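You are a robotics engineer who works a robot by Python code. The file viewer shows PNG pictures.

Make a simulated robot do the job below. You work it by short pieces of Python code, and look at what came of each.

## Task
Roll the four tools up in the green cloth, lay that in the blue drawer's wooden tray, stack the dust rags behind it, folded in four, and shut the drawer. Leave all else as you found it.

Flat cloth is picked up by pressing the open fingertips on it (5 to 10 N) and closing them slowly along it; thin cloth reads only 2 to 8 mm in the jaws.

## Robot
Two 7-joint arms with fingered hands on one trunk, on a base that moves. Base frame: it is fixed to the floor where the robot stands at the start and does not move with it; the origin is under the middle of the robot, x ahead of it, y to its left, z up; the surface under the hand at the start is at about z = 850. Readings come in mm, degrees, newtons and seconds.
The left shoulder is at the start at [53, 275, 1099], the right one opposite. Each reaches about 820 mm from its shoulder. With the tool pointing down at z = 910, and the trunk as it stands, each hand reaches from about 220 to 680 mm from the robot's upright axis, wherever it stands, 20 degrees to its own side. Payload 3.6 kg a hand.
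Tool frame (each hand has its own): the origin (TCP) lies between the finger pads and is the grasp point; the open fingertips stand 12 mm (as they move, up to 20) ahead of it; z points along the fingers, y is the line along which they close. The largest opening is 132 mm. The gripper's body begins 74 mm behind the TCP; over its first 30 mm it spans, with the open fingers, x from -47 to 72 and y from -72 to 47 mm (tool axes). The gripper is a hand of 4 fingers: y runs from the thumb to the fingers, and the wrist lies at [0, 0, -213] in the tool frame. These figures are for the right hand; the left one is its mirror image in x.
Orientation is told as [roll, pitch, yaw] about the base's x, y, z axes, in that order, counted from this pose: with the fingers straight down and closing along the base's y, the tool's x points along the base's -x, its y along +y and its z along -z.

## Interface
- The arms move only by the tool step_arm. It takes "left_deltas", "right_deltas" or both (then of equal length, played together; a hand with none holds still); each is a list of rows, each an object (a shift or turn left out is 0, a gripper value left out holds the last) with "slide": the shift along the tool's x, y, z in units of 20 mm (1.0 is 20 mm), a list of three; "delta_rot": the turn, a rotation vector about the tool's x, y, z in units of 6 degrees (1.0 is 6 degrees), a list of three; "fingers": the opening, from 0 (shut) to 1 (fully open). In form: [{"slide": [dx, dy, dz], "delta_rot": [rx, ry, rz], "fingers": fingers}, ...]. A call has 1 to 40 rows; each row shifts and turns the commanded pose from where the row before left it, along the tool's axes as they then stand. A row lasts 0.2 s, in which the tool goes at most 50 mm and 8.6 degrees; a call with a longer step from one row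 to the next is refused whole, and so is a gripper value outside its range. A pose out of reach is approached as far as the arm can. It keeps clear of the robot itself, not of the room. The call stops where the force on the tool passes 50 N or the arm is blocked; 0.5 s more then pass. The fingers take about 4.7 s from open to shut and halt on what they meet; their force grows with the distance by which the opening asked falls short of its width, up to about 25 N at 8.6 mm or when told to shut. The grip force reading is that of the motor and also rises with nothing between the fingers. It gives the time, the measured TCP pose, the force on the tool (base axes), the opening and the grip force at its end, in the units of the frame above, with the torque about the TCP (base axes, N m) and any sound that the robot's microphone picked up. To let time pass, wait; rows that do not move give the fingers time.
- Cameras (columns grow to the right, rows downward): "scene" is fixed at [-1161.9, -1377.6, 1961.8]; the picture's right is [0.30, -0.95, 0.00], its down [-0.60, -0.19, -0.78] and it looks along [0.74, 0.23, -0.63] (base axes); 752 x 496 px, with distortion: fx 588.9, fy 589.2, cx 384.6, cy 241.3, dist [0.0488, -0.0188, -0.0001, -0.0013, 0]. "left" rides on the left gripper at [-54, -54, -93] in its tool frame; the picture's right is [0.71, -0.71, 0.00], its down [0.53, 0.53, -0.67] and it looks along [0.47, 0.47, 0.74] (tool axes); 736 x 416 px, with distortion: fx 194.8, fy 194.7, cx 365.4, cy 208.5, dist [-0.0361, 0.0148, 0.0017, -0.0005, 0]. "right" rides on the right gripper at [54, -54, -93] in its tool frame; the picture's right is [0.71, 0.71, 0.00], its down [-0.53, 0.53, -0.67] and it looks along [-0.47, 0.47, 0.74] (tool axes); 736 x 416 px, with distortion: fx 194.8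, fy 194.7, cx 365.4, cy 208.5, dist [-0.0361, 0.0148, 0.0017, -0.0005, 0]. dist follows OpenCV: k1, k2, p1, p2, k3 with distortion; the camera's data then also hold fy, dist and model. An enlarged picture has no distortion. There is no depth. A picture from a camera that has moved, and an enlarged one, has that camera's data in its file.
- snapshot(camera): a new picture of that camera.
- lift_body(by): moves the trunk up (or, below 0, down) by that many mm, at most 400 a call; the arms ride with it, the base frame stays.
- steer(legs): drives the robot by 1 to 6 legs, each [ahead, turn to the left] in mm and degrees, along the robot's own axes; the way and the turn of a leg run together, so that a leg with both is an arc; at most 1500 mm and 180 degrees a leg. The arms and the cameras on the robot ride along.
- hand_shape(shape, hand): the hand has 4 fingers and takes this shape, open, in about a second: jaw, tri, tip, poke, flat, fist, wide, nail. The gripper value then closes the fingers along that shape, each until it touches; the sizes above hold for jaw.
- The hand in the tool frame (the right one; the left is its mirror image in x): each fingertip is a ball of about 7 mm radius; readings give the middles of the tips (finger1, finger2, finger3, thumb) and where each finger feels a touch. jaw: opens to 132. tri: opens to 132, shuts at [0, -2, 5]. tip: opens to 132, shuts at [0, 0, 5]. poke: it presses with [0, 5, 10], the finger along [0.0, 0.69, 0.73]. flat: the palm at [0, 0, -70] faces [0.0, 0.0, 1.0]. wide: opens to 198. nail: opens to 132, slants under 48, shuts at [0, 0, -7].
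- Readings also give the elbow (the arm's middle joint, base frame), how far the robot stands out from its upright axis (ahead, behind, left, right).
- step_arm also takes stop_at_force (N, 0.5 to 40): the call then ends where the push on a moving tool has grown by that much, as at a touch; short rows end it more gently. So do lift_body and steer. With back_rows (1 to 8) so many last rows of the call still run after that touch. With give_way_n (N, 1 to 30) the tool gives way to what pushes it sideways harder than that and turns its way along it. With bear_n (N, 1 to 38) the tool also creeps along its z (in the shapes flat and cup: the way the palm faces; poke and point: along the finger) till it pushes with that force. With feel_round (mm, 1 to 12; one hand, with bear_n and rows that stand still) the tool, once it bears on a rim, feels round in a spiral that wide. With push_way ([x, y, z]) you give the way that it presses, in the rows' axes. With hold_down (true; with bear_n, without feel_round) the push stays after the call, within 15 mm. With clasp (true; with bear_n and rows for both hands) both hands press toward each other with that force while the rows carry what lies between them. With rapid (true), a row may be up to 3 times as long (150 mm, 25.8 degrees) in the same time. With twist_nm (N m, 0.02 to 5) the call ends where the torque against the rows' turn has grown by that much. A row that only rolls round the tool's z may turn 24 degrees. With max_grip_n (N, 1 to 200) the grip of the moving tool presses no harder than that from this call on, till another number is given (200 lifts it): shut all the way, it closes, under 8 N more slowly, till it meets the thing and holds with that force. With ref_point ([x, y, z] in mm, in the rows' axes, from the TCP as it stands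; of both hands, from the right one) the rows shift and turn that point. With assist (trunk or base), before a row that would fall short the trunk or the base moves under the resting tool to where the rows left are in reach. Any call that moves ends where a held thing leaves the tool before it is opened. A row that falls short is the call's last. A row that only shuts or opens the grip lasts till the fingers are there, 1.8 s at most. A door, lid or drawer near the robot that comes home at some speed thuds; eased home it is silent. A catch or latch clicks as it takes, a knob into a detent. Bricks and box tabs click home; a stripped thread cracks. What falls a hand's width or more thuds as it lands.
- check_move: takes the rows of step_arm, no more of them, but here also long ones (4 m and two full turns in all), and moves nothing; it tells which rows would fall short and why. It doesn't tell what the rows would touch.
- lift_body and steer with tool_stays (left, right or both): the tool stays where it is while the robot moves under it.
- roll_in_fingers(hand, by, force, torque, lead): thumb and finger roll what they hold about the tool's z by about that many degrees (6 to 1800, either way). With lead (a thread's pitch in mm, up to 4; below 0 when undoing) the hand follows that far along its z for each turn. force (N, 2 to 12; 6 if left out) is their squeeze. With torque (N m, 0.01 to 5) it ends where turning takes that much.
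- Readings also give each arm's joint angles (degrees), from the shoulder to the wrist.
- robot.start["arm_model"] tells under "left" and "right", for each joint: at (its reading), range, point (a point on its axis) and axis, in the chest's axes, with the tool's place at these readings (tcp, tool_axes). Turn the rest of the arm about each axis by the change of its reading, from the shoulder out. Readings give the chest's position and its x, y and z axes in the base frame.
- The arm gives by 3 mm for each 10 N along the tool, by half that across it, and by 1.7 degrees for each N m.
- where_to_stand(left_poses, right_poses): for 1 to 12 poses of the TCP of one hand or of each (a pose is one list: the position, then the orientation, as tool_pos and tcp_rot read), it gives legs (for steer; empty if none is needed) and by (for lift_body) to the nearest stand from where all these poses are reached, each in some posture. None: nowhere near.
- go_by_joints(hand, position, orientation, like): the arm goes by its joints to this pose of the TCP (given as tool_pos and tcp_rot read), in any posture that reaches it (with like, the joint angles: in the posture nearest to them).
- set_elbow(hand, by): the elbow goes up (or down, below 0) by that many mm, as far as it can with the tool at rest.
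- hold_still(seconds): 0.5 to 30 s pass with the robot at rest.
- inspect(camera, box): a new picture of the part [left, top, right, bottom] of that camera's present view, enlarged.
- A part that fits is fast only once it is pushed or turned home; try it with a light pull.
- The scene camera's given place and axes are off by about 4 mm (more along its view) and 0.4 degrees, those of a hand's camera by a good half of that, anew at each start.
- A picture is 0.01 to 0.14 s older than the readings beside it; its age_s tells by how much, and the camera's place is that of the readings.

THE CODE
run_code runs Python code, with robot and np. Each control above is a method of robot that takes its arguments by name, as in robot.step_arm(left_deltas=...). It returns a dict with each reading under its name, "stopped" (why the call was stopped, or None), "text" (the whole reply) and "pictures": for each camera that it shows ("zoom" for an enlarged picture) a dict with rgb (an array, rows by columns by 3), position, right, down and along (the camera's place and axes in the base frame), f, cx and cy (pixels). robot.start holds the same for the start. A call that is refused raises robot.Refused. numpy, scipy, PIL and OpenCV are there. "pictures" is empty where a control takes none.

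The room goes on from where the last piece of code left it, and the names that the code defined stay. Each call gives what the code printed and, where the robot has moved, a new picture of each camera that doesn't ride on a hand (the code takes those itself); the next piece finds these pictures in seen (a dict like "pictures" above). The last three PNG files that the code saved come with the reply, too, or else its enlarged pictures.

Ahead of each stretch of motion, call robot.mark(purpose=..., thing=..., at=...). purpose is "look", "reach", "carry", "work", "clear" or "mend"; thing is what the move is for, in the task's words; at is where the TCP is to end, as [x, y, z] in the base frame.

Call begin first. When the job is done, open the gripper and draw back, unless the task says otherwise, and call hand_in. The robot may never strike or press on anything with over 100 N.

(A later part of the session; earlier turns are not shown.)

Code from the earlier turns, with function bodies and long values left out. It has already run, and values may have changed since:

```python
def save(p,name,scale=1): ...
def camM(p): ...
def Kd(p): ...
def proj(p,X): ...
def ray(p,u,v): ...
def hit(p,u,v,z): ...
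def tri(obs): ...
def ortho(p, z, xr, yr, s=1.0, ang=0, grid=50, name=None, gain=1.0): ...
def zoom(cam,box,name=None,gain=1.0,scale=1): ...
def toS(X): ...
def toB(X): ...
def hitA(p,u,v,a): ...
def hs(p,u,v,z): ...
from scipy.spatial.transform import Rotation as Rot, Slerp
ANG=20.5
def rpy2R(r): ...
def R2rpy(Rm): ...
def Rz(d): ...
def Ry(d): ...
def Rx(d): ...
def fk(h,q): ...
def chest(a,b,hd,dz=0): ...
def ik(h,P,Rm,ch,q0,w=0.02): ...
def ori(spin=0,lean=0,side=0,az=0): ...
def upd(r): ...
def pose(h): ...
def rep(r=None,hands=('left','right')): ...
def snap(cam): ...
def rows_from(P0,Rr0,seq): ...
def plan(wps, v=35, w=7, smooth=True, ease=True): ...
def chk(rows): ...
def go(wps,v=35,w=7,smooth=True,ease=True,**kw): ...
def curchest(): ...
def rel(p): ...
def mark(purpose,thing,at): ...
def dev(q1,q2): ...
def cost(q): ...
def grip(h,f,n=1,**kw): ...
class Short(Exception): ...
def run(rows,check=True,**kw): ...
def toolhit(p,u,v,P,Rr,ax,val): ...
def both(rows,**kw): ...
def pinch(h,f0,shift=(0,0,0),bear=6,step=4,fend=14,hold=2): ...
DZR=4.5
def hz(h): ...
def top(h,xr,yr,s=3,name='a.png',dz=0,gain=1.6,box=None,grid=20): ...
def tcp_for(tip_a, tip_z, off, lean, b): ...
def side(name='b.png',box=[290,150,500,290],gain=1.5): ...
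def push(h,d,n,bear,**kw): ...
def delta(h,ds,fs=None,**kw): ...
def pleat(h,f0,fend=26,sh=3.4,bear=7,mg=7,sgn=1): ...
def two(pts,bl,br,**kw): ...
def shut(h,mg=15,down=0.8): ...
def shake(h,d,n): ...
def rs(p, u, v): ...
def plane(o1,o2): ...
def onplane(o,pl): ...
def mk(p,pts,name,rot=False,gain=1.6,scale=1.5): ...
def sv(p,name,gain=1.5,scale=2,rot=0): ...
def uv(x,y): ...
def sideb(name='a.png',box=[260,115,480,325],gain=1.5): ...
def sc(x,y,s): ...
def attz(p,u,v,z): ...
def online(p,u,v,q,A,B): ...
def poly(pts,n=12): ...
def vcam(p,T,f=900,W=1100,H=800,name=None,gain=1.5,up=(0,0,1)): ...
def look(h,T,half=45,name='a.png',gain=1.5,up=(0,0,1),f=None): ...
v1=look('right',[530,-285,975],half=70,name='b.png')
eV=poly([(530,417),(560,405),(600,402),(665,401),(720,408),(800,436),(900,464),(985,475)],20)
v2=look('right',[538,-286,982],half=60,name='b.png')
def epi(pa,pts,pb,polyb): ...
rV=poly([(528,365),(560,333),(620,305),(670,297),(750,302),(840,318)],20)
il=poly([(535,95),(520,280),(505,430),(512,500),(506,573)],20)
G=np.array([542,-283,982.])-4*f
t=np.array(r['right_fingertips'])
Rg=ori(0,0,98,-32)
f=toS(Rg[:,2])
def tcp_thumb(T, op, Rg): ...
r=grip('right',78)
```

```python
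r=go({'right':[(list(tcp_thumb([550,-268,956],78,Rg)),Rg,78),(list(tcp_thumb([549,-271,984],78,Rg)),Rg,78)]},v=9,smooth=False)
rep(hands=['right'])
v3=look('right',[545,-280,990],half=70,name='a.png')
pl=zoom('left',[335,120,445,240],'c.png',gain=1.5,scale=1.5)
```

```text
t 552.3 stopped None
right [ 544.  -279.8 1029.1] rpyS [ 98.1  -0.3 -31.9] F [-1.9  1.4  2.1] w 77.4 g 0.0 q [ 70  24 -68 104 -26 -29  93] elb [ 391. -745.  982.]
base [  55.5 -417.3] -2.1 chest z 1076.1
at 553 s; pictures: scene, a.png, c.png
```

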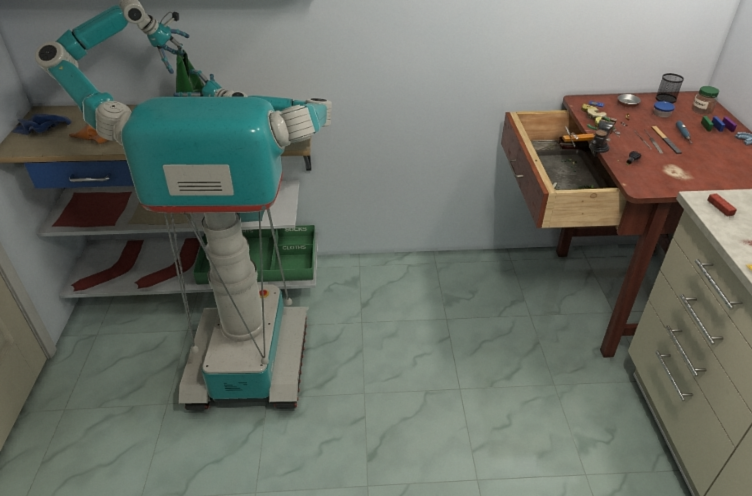

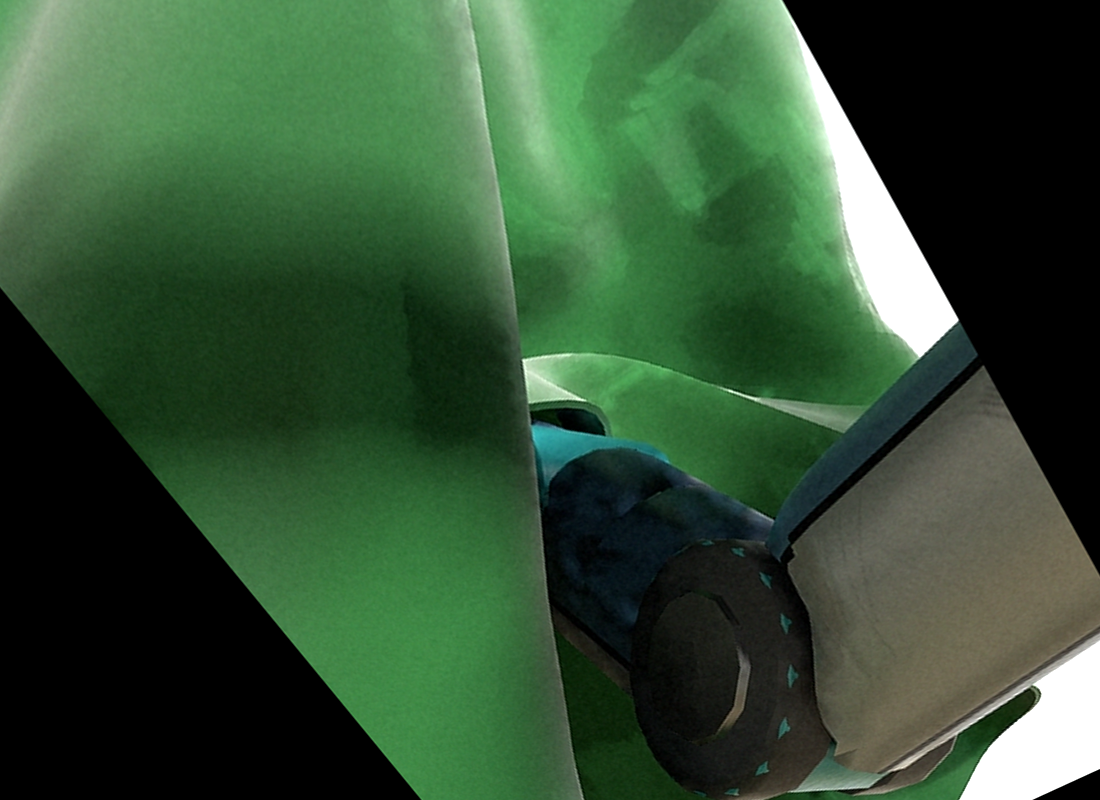

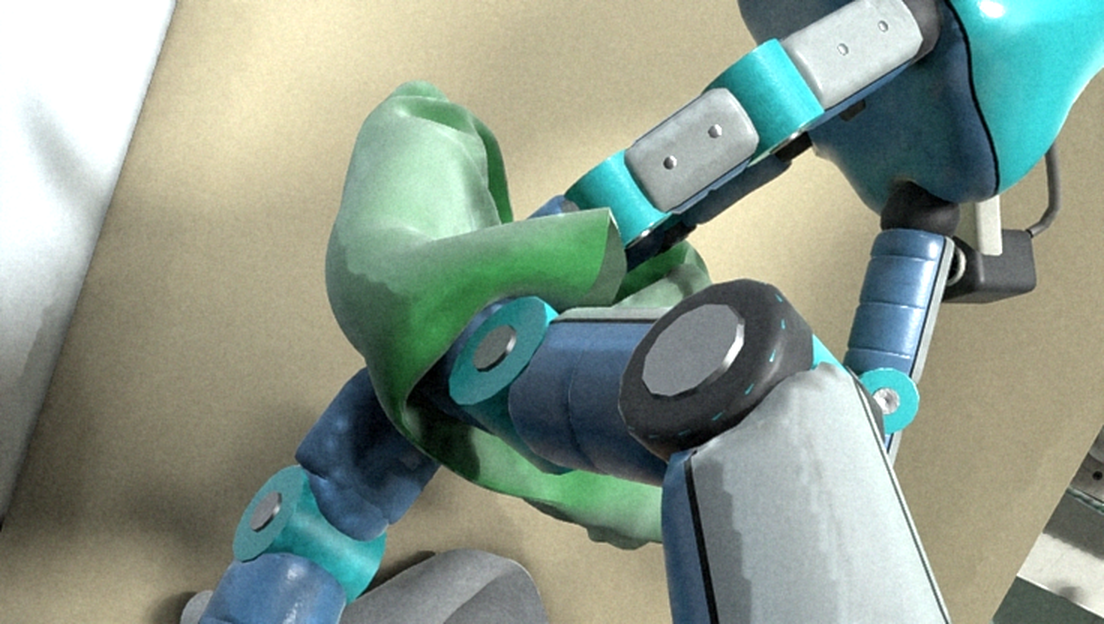

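```python
ops=np.arange(73,7,-5.0)
rows=[{'slide':[0,-2.3/20,0],'fingers':float(o/132)} for o in ops]+[{'slide':[0,-2/20,0],'fingers':0},{'fingers':0},{'fingers':0}]
r=upd(robot.step_arm(right_deltas=rows,max_grip_n=18))
t=np.array(r['right_fingertips']);print(t.round(1),r['right_grasp_force'],r['right_gripper_width'],r['stopped'])
rep(hands=['right'])
v4=look('right',[545,-280,990],half=70,name='b.png')
pl=zoom('left',[335,120,445,240],'c.png',gain=1.5,scale=1.5)
```

```text
[[ 81.9  -0.2   1.4]
 [  0.1  -0.3   0.5]
 [-77.1  -0.1   5.1]
 [ -0.4 -12.6   4.7]] 17.8 7.2 None
t 556.7 stopped None
right [ 546.3 -275.7  995.2] rpyS [ 98.1  -0.2 -31.9] F [-1.9  1.7  2.5] w 7.2 g 17.8 q [ 64  21 -67 100 -32 -26  92] elb [ 377. -738.  949.]
base [  55.5 -417.3] -2.1 chest z 1076.1
at 559 s; pictures: scene, b.png, c.png
```

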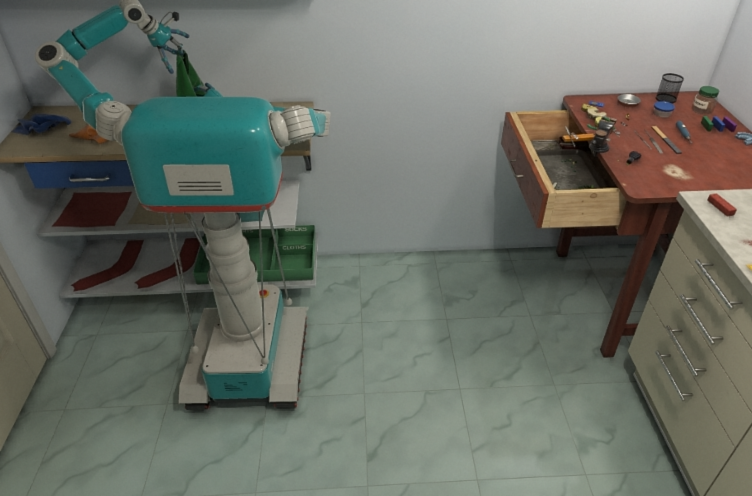

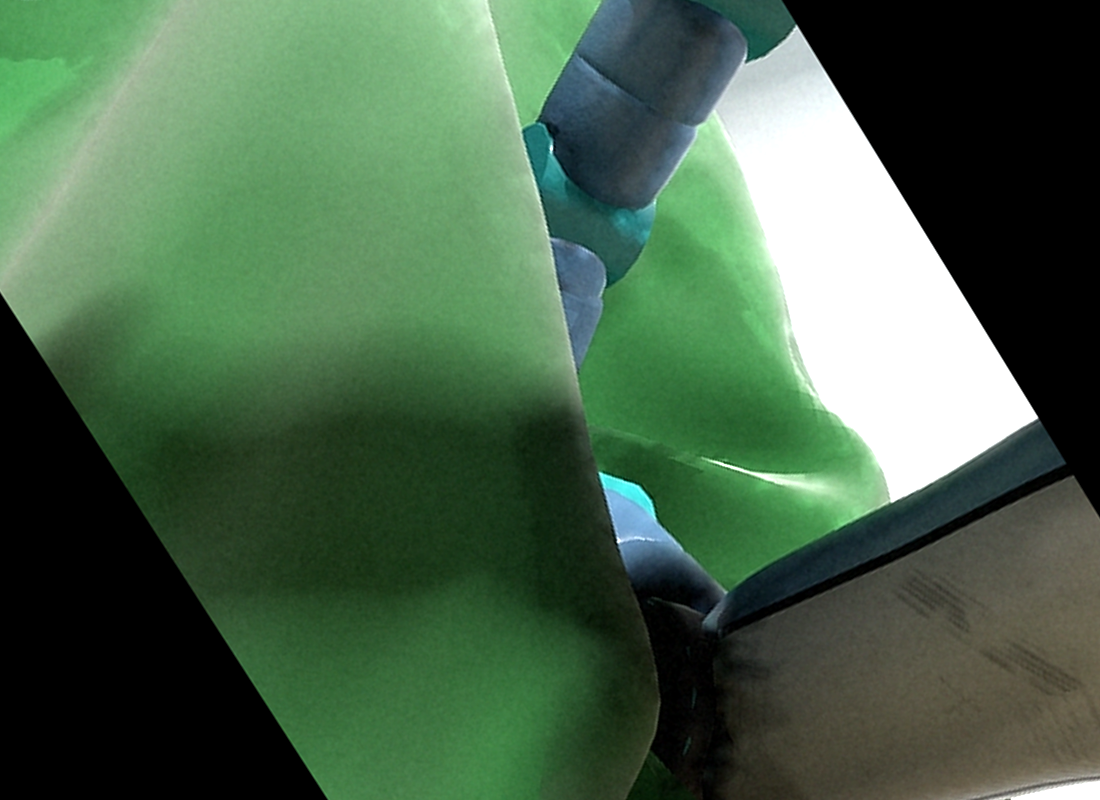

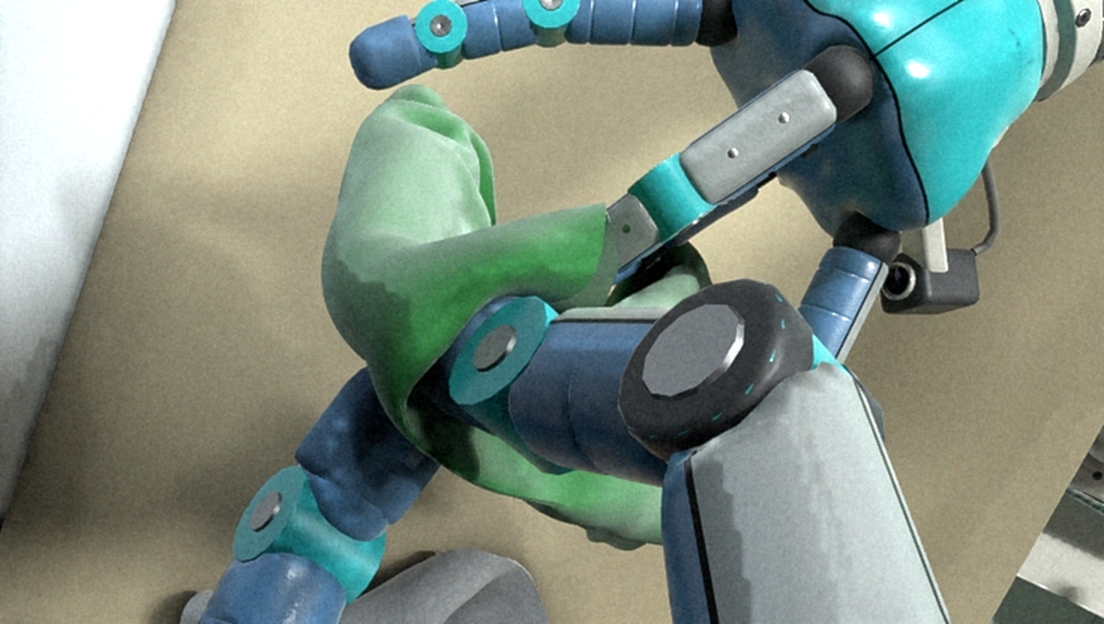

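```python
mark('mend','green cloth',[520,-425,1144])
wp={'left':[([542,-252,1140],ori(270,0,-37,32),None),([532,-250,1140],ori(225,0,-42,16),None),([520,-250,1140],ori(180,0,-45,0),None)],
    'right':[([535,-330,1015],ori(0,0,85,-25),None),([526,-395,1075],ori(0,0,65,-12),None),([520,-420,1144],ori(0,0,45,0),None)]}
r=go(wp,v=20,w=7)
r=delta('right',[[0,-4,0]]*12,stop_at_force=2.5)
rep();print(np.round(r['right_fingertips'],1))
ps=zoom('scene',[150,30,280,110],'c.png',gain=1.7,scale=1.6)
p=snap('right');sv(p,'a.png',rot=180,gain=1.4)
```

```text
t 567.2 stopped stopped in row 9 (right hand): the force on the tool changed by as much as was asked; the commanded pose now lies on the row's line, as far along as the tool got
left [ 519.7 -250.8 1140.1] rpyS [ 45.2  -0.1 179.9] F [ 1.9 -2.2 -0.3] w 7.9 g 25.1 q [ 78  63 -29  95 121 -88 -29] elb [ 357.   65. 1117.]
right [ 519.9 -447.  1143.7] rpyS [45.3 -0.3  0. ] F [-1.4  2.6  0.9] w 7.2 g 17.7 q [ 140   50 -121   89    1   52  114] elb [ 295. -779. 1334.]
base [  55.5 -417.3] -2.1 chest z 1076.3
[[ 82.9  -0.4   0.3]
 [  0.1  -0.3   0.5]
 [-74.5  -0.2   4.3]
 [ -0.4 -12.6   4.7]]
at 568 s; pictures: scene, c.png, a.png
```

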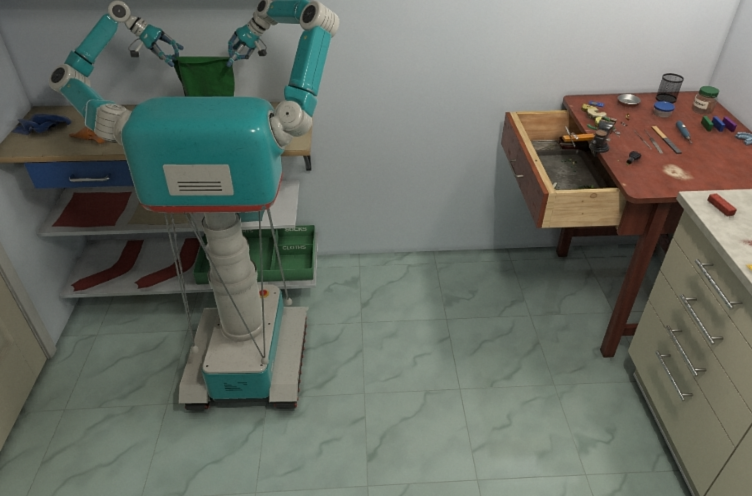

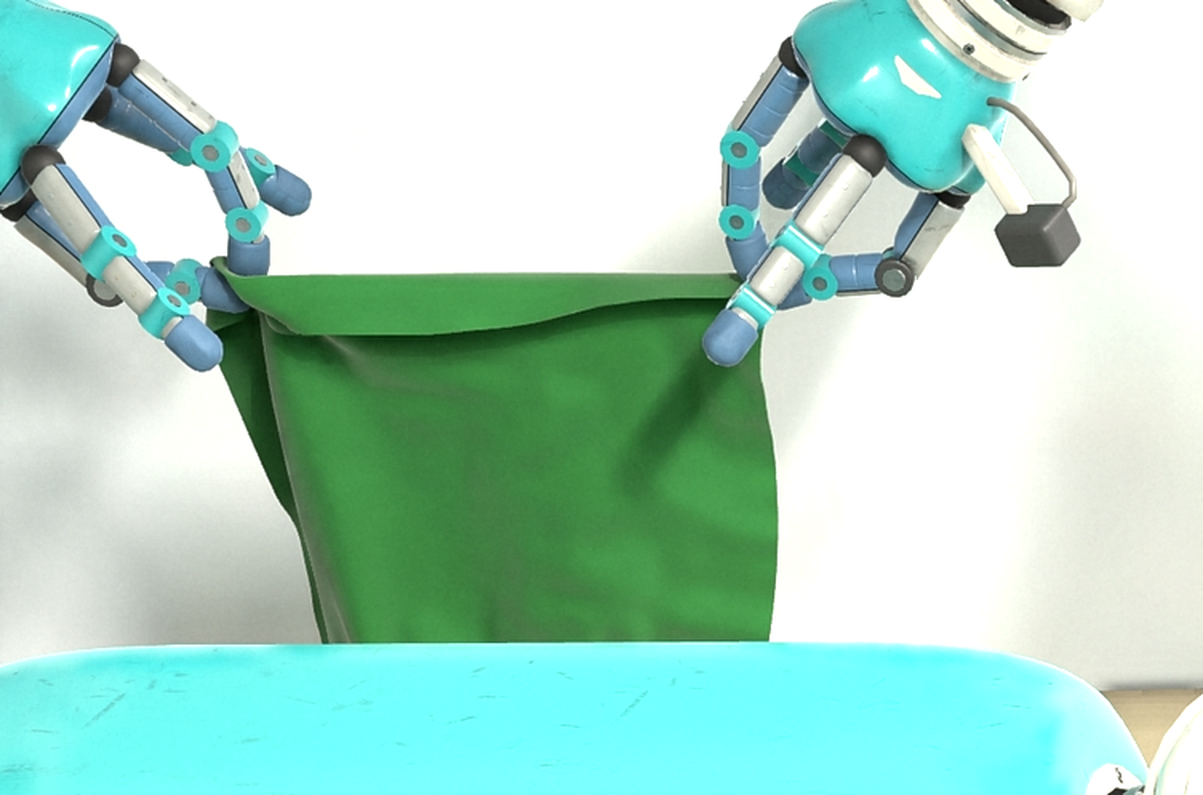

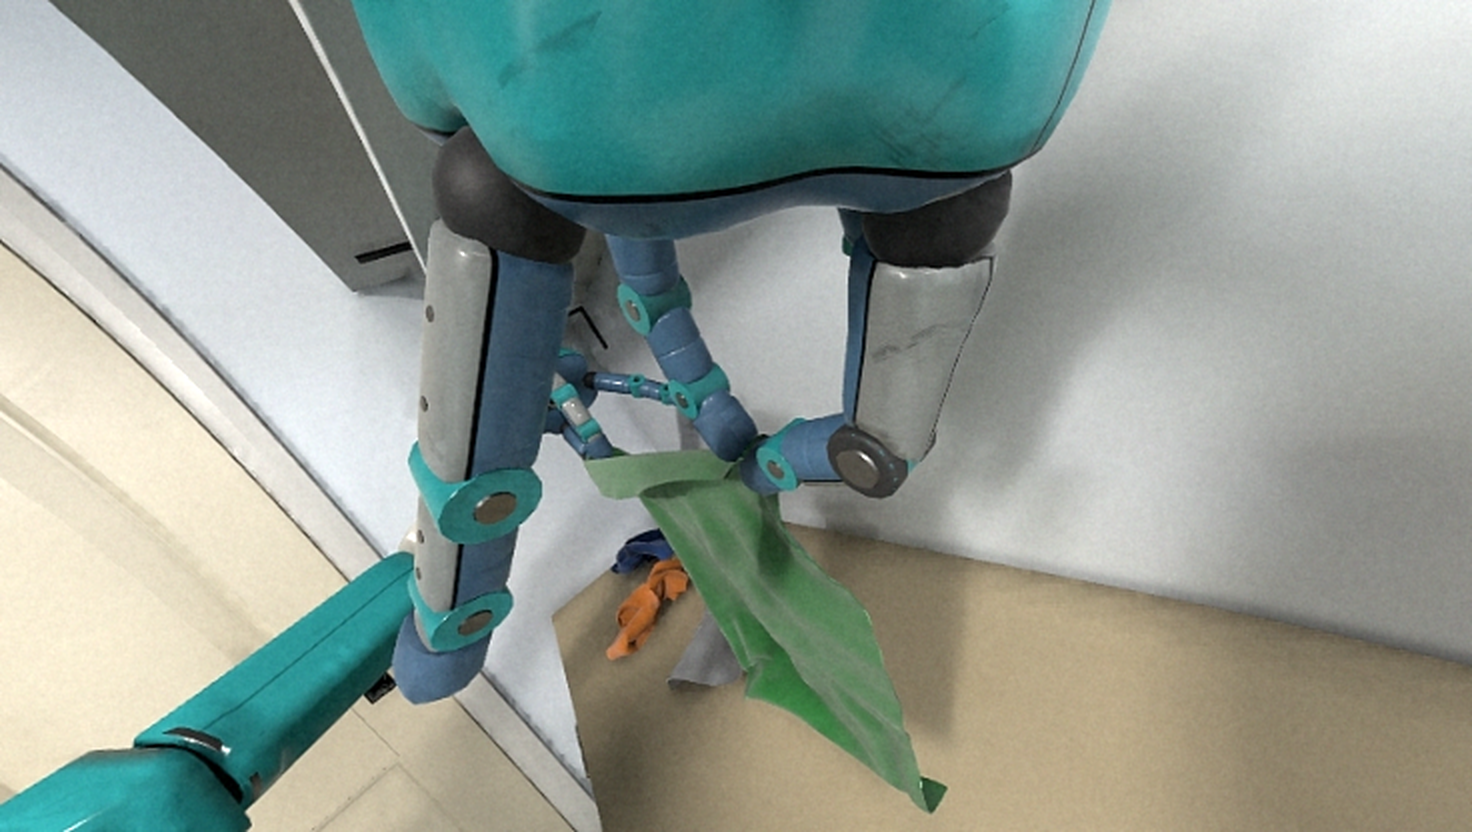

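```python
pl=snap('left');pr=snap('right')
vl=vcam(pl,[520,-330,990],f=520,name='a.png',gain=1.6)
vr=vcam(pr,[520,-350,990],f=620,name='b.png',gain=1.5)
```

```text
at 568 s; pictures: a.png, b.png
```

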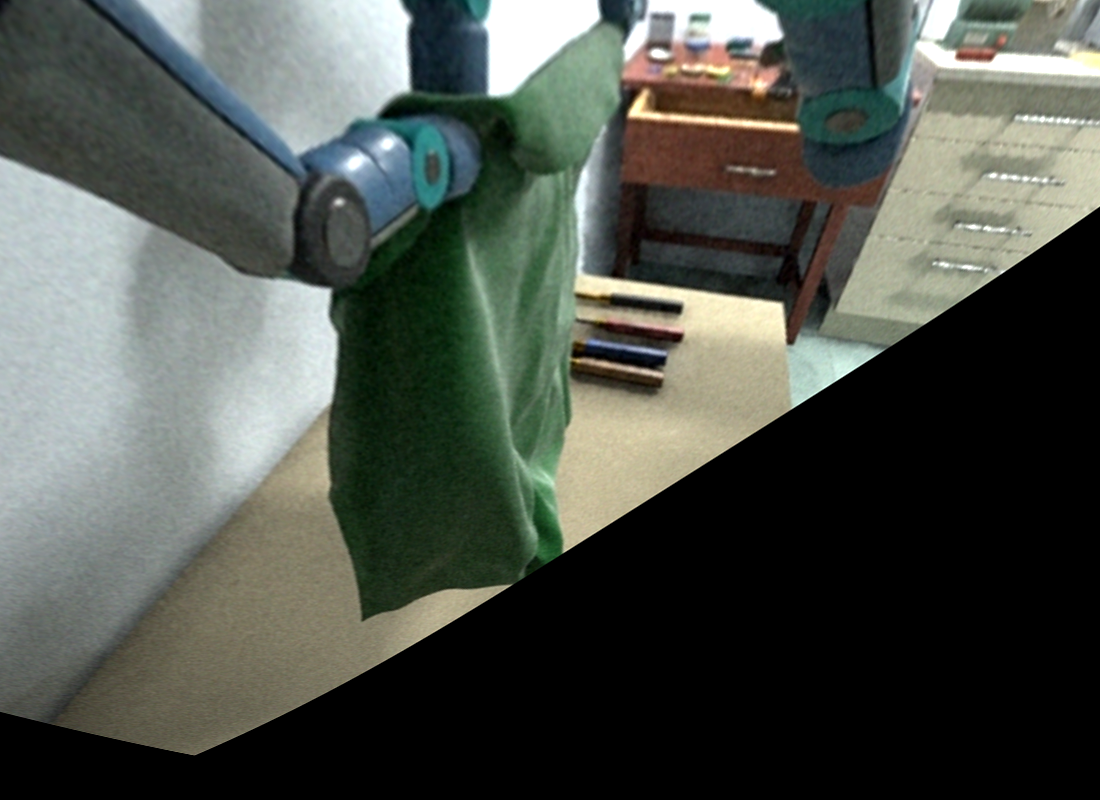

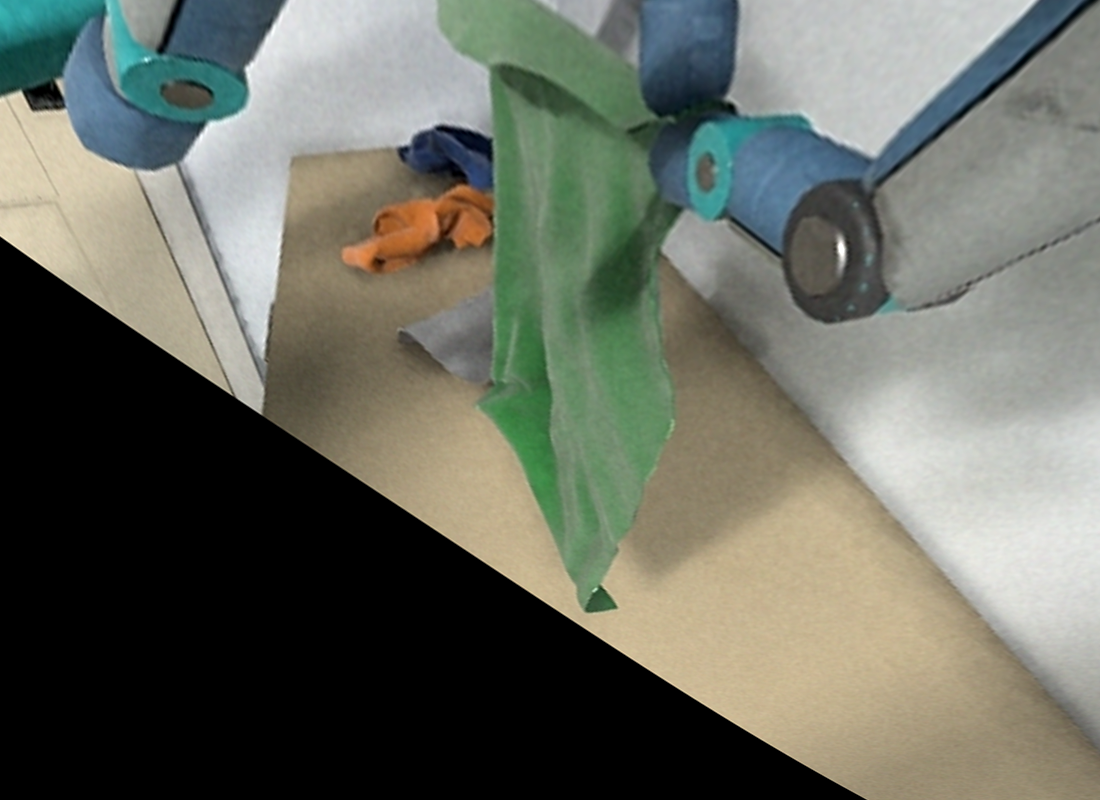

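```python
def twos(pts,bl,br):
    return {'left':[([a,bl,z],ori(180,0,-s),None) for a,z,s in pts],'right':[([a,br,z+DZR],ori(0,0,s),None) for a,z,s in pts]}
wp=twos([(635,1135,45),(645,1098,45),(560,1015,38),(470,930,30),(402,888,25)],-267,-461)
rows=plan(wp,v=[20,12,18,18,15],w=6);print(robot.check_move(**rows)['text'][:300])
mark('mend','green cloth',[402,-267,888])
r=run(rows)
rep()
pl=snap('left');pr=snap('right')
ortho(pl,hz('left'),(360,720),(-520,-160),3,ang=ANG,name='a.png',gain=1.6,grid=20)
ortho(pr,hz('right'),(360,720),(-520,-160),3,ang=ANG,name='b.png',gain=1.4,grid=20)
sv(pl,'c.png',rot=180,gain=1.6)
```

```text
every row is in reach
left fingertips at the last pose, as now bent (base frame): [[400.0, -137.0, 885.0], [471.0, -111.0, 888.0], [543.0, -84.0, 885.0], [468.0, -103.0, 881.0]]
right fingertips at the last pose, as now bent (base frame): [[459.0, -321.0, 893.0], [537.0, -292.0, 892.0], [607.0, -265
t 574.1 stopped None
left [ 401.9 -267.7  887.8] rpyS [  25.2   -0.1 -179.9] F [ 2.1 -3.  -0.1] w 7.9 g 25.0 q [ 57  66 -46 135  91 -75 -11] elb [ 320.   97. 1036.]
right [ 400.4 -461.6  892.8] rpyS [25.2  0.4  0.2] F [-1.1  3.6  0.9] w 7.2 g 18.6 q [ 139   34 -135  124   -5   12  115] elb [ 324. -701. 1324.]
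base [  55.5 -417.3] -2.1 chest z 1076.0
at 574 s; pictures: scene, a.png, b.png, c.png
```

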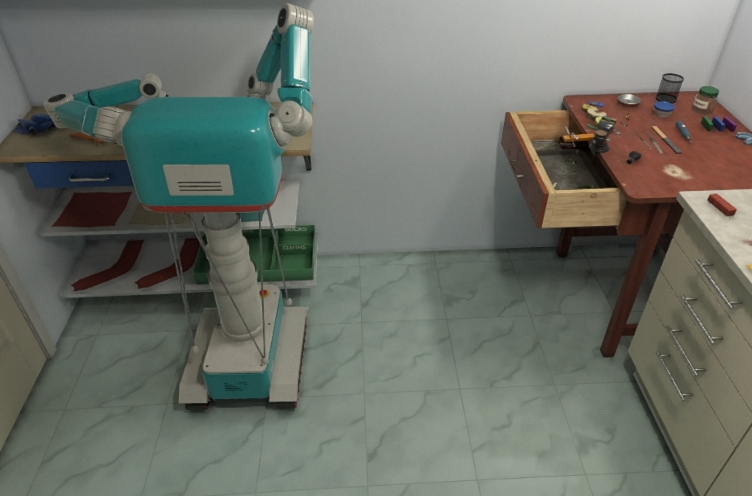

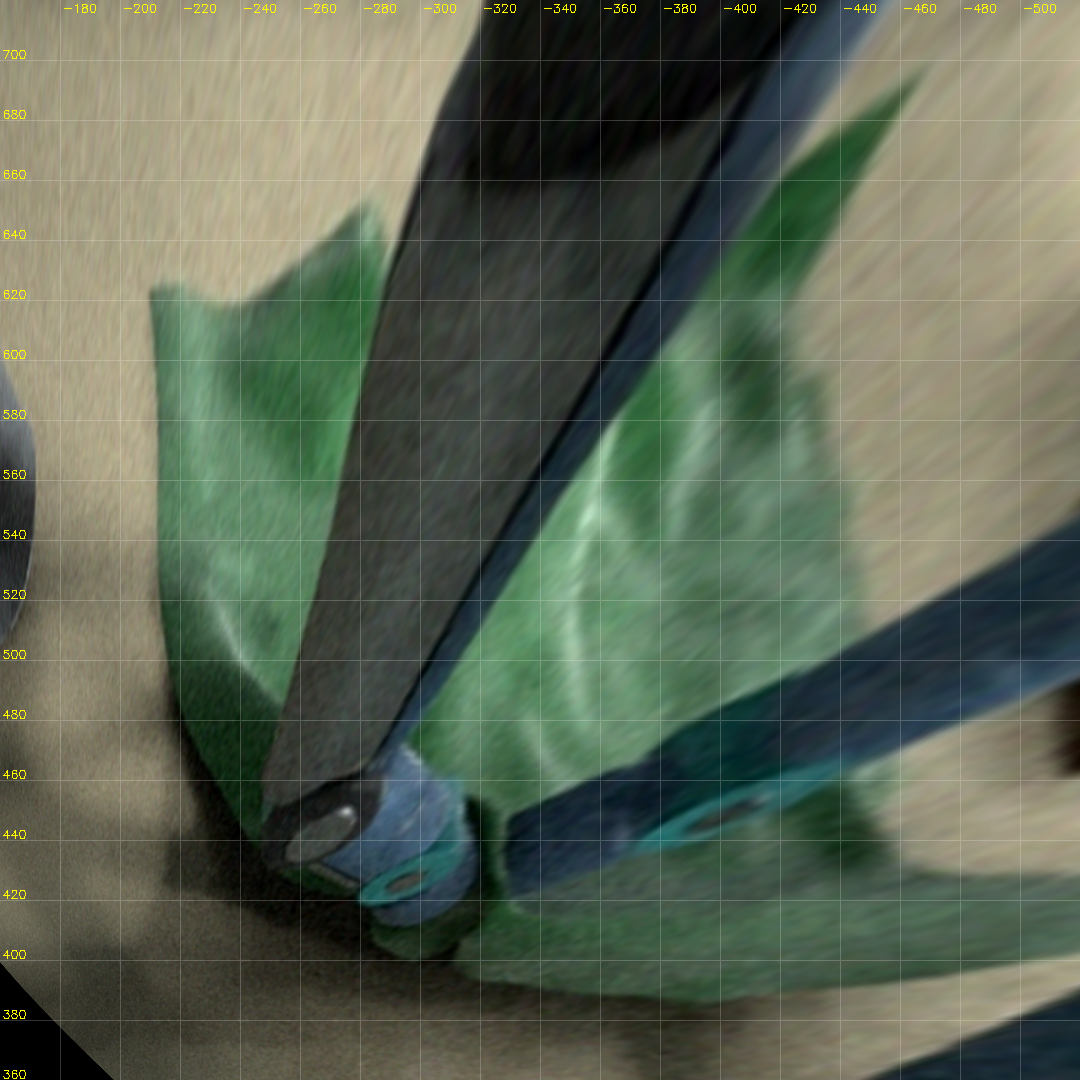

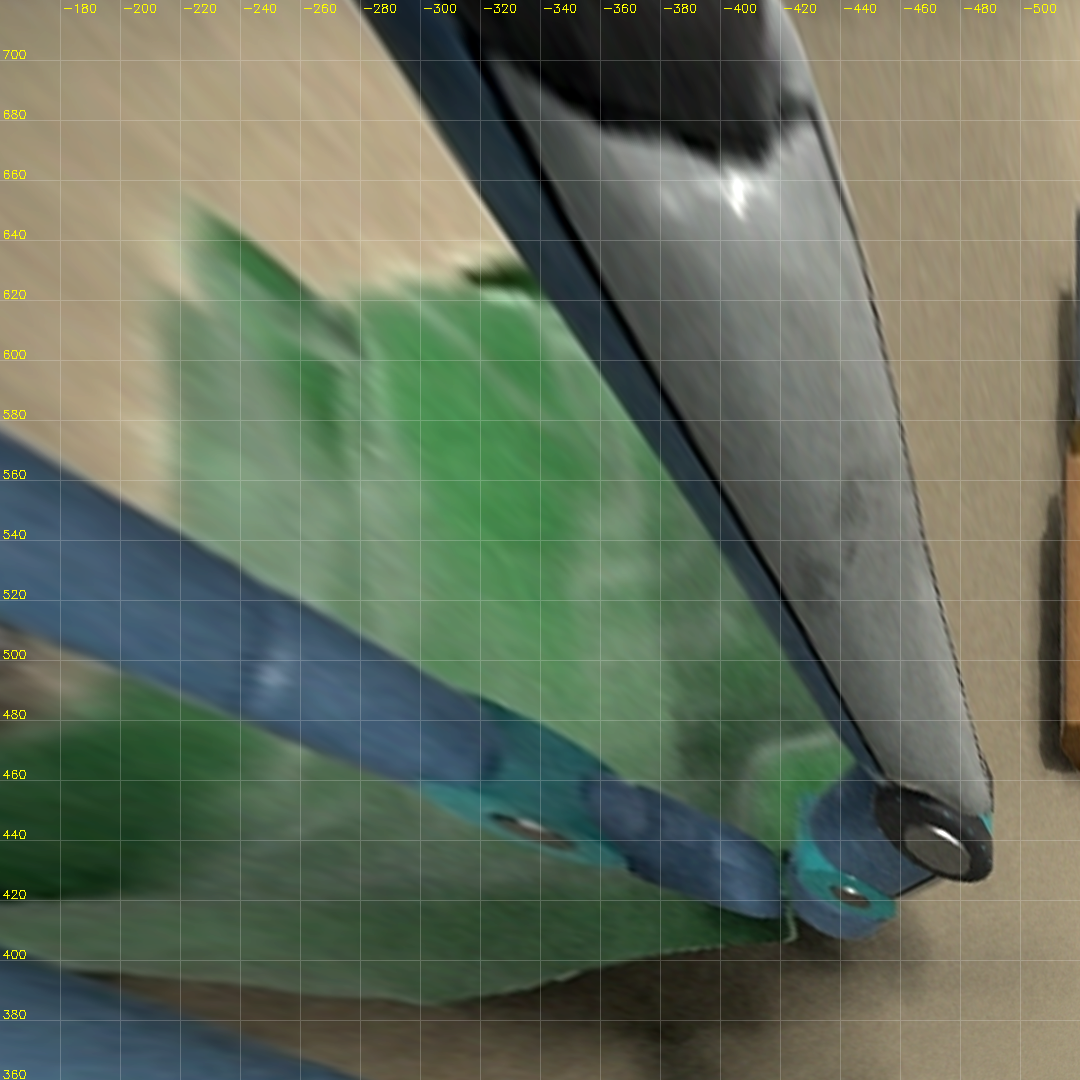

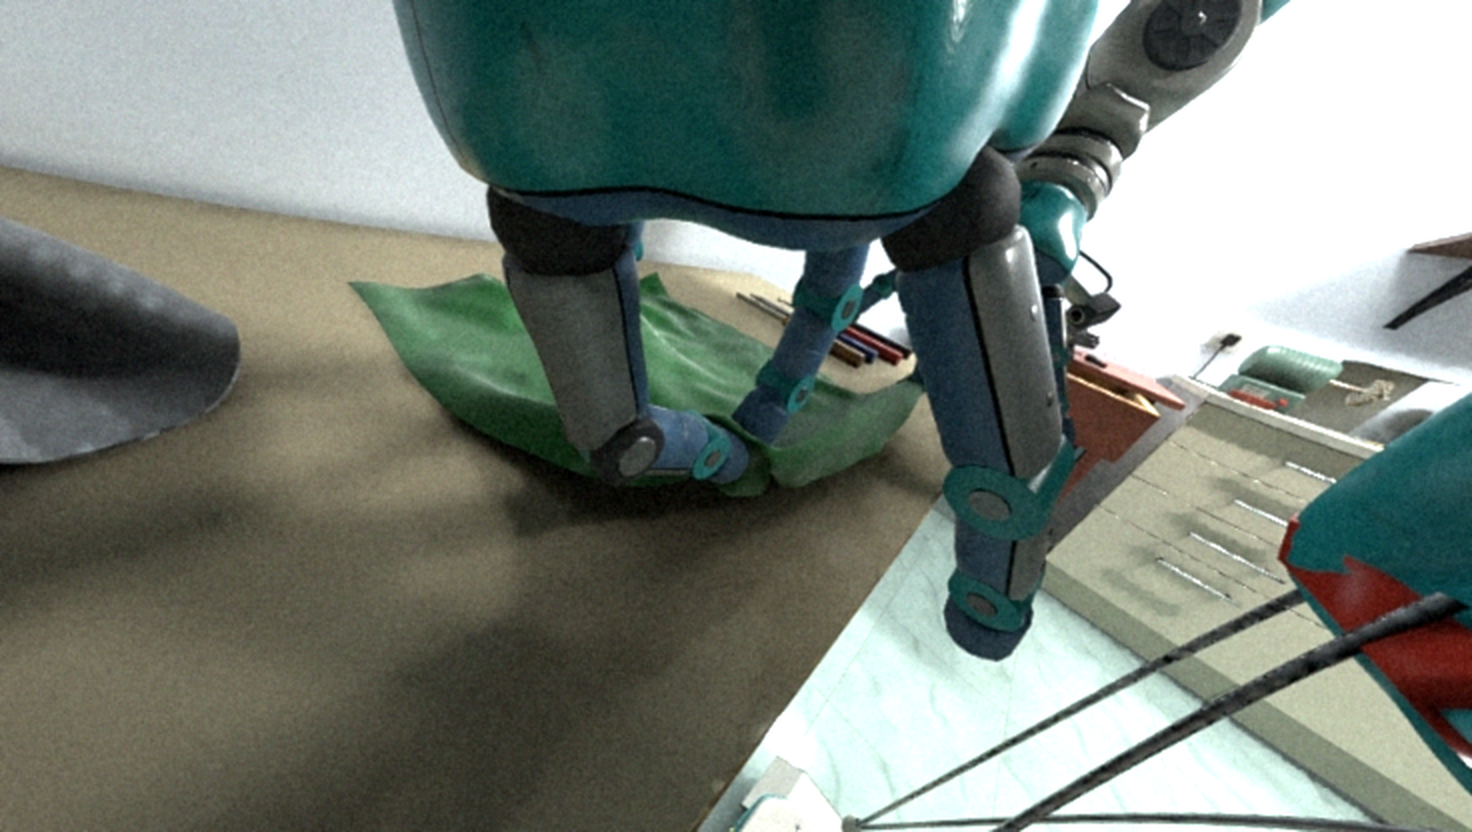

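```python
r=run(plan(twos([(410,872,25)],-267,-461),v=10))
mark('clear','green cloth',[430,-215,950])
r=both([{'fingers':24/132}]*1)
r=go({'left':[([410,-240,872],None,36),([425,-215,905],None,44),([440,-215,975],ori(180,0,-15),44)],
      'right':[([410,-485,877],None,36),([425,-495,912],None,44),([440,-490,980],ori(0,0,15),44)]},v=[8,16,24])
rep()
pl=snap('left');pr=snap('right')
ortho(pl,hz('left'),(360,720),(-520,-160),3,ang=ANG,name='a.png',gain=1.6,grid=20)
ortho(pr,hz('right'),(360,720),(-520,-160),3,ang=ANG,name='b.png',gain=1.4,grid=20)
```

```text
t 578.9 stopped None
left [ 439.7 -215.3  975.5] rpyS [ 14.8   0.3 180. ] F [ 1.8 -0.4  0. ] w 42.8 g 0.0 q [ 70  70 -42 124 105 -91 -16] elb [ 330.   95. 1100.]
right [ 439.5 -489.5  981. ] rpyS [14.9 -0.1  0.1] F [-0.9  0.5  0.6] w 43.6 g 0.2 q [ 151   37 -137  113  -12   37  125] elb [ 274. -702. 1367.]
base [  55.4 -417.3] -2.1 chest z 1076.8
at 579 s; pictures: scene, a.png, b.png
```

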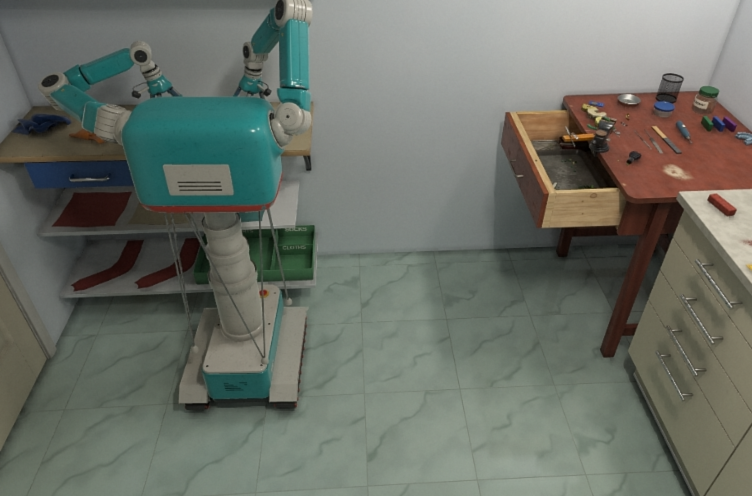

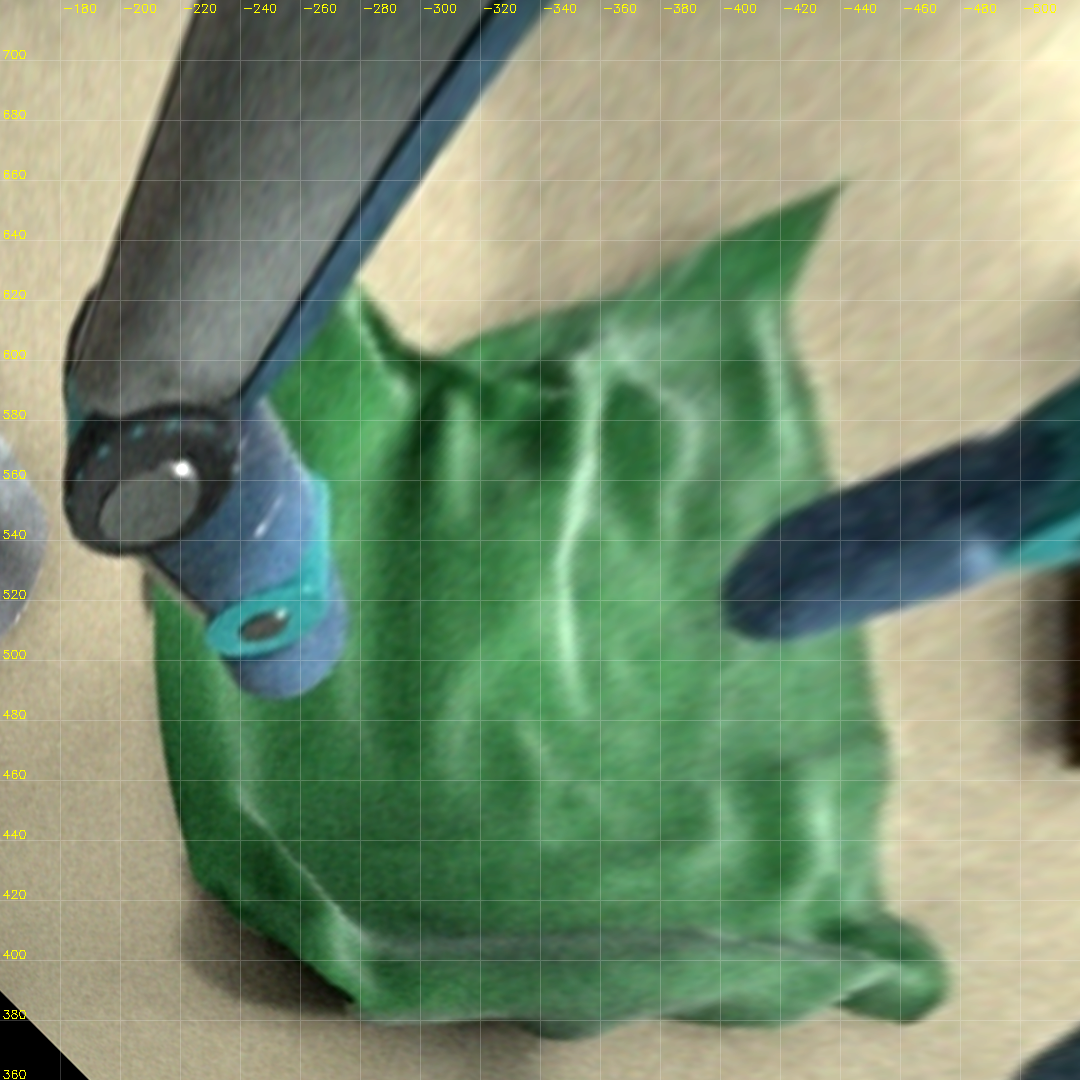

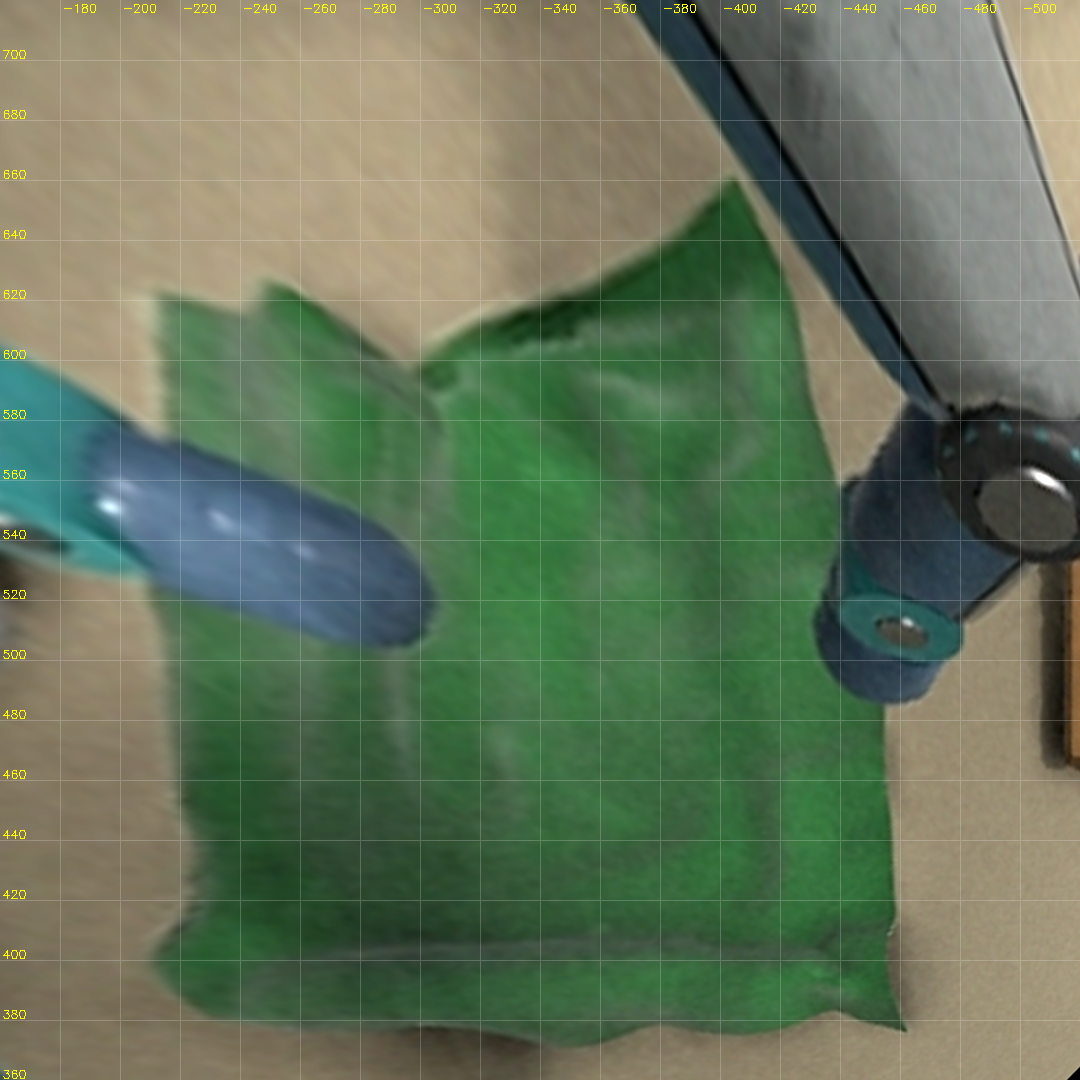

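```python
for lean in (50,65,80):
  for spin in (90,-90):
    Rh=ori(spin,lean,0,0)
    wp={'left':[([380,-100,980],Rot.from_matrix(pose('left')[1]).as_matrix(),None),([270,60,900],Rh,None),([280,97,790],Rh,None),([322,97,760],Rh,None),([180,97,760],Rh,None),([40,97,760],Rh,None)]}
    rows=plan(wp,v=48,w=8)
    n=len(rows['left_deltas'])
    t=robot.check_move(left_deltas=rows['left_deltas'][:40])['text']
    print(lean,spin,n,t[:330].replace('\n',' | '))
```

```text
50 90 27 left hand would fall short: row 8, 9, 10, 11, 12, 13, 14, 15, 16, 17, 18, 19, 20, 21, 22, 23, 24, 25, 26 (row 8: joint 2, 4 at its end (1 is at the shoulder); short by 16.0 mm and 8.0 degrees; another posture of the arm reaches the last pose; with assist the robot looks for a place from which the rows are in reach) | left fingerti
50 -90 25 left hand would fall short: row 9, 10, 11, 12, 13, 15 (row 9: joint 1, 4 at its end (1 is at the shoulder); short by 9.0 mm and 4.0 degrees; another posture of the arm reaches the last pose; with assist the robot looks for a place from which the rows are in reach) | left fingertips at the last pose, as now bent (base frame): [[31.
65 90 28 left hand would fall short: row 7, 8, 9, 10, 11, 12, 13, 14, 15, 16, 17, 18, 19, 20, 21, 22 (row 7: joint 4 at its end (1 is at the shoulder); short by 11.0 mm and 6.0 degrees; another posture of the arm reaches the last pose; with assist the robot looks for a place from which the rows are in reach) | left fingertips at the last p
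65 -90 26 left hand would fall short: row 9, 10, 11, 12, 13 (row 9: joint 1, 4 at its end (1 is at the shoulder); short by 8.0 mm and 4.0 degrees; another posture of the arm reaches the last pose; with assist the robot looks for a place from which the rows are in reach) | left fingertips at the last pose, as now bent (base frame): [[30.0, 1
80 90 29 left hand would fall short: row 7, 8, 9, 10, 11, 12, 13, 14, 15, 16, 17, 18, 19, 20, 21, 22, 23 (row 7: joint 4 at its end (1 is at the shoulder); short by 12.0 mm and 7.0 degrees; another posture of the arm reaches the last pose; with assist the robot looks for a place from which the rows are in reach) | left fingertips at the la
80 -90 27 left hand would fall short: row 9, 10, 11, 12 (row 9: joint 1, 4 at its end (1 is at the shoulder); short by 8.0 mm and 4.0 degrees; another posture of the arm reaches the last pose; with assist the robot looks for a place from which the rows are in reach) | left fingertips at the last pose, as now bent (base frame): [[29.0, 13.0,
at 579 s; pictures: scene
```

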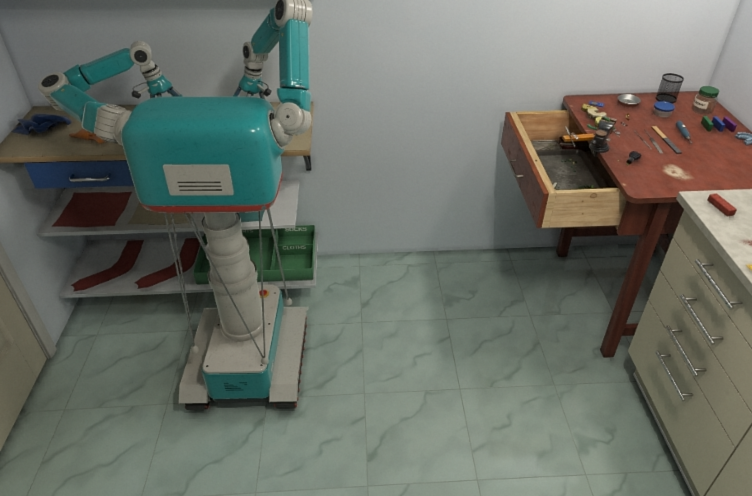

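```python
r=upd(robot.set_elbow(hand='right',by=-230));rep(hands=['right'])
Rh=ori(270,58,0,0)
wp={'left':[([440,-40,1000],ori(215,0,-5),44),([370,130,960],ori(255,15,0),44),([280,130,860],ori(270,45,0),44),([268,100,790],Rh,44)]}
rows=plan(wp,v=36,w=7);t=robot.check_move(**rows)['text'];print(len(rows['left_deltas']),t[:400])
```

```text
t 580.9 stopped None
right [ 440.2 -490.4  980.8] rpyS [14.9 -0.1  0.1] F [-0.9  1.   0.5] w 43.6 g 0.0 q [101  51 -73 113 -72  75 172] elb [ 372. -827. 1182.]
base [  55.4 -417.3] -2.1 chest z 1076.3
20 every row is in reach
left fingertips at the last pose, as now bent (base frame): [[242.0, 95.0, 796.0], [235.0, 195.0, 812.0], [178.0, 273.0, 795.0], [206.0, 184.0, 765.0]]
at 581 s; pictures: scene
```

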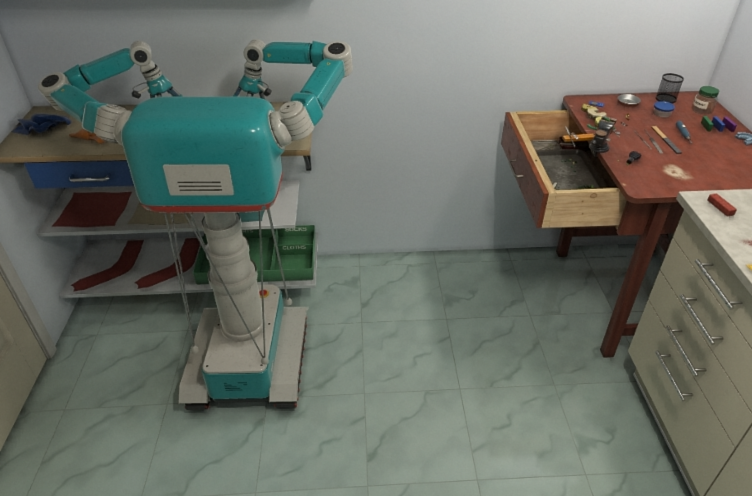

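```python
mark('reach','blue drawer',[268,100,790])
r=run(rows)
rep(hands=['left'])
h0=look('left',[325,97,760],half=95,name='a.png',gain=1.6,f=700)
ps=zoom('scene',[10,140,170,220],'c.png',gain=1.5,scale=1.6)
```

```text
t 586.2 stopped None
left [267.7 100.5 791.2] rpyS [ 58.    0.1 -90. ] F [ 1.9 -0.4  0.3] w 42.8 g 0.0 q [-36   1  58 133  78 -69 -47] elb [ -93. -112.  827.]
base [  55.5 -417.3] -2.1 chest z 1076.4
at 586 s; pictures: scene, a.png, c.png
```

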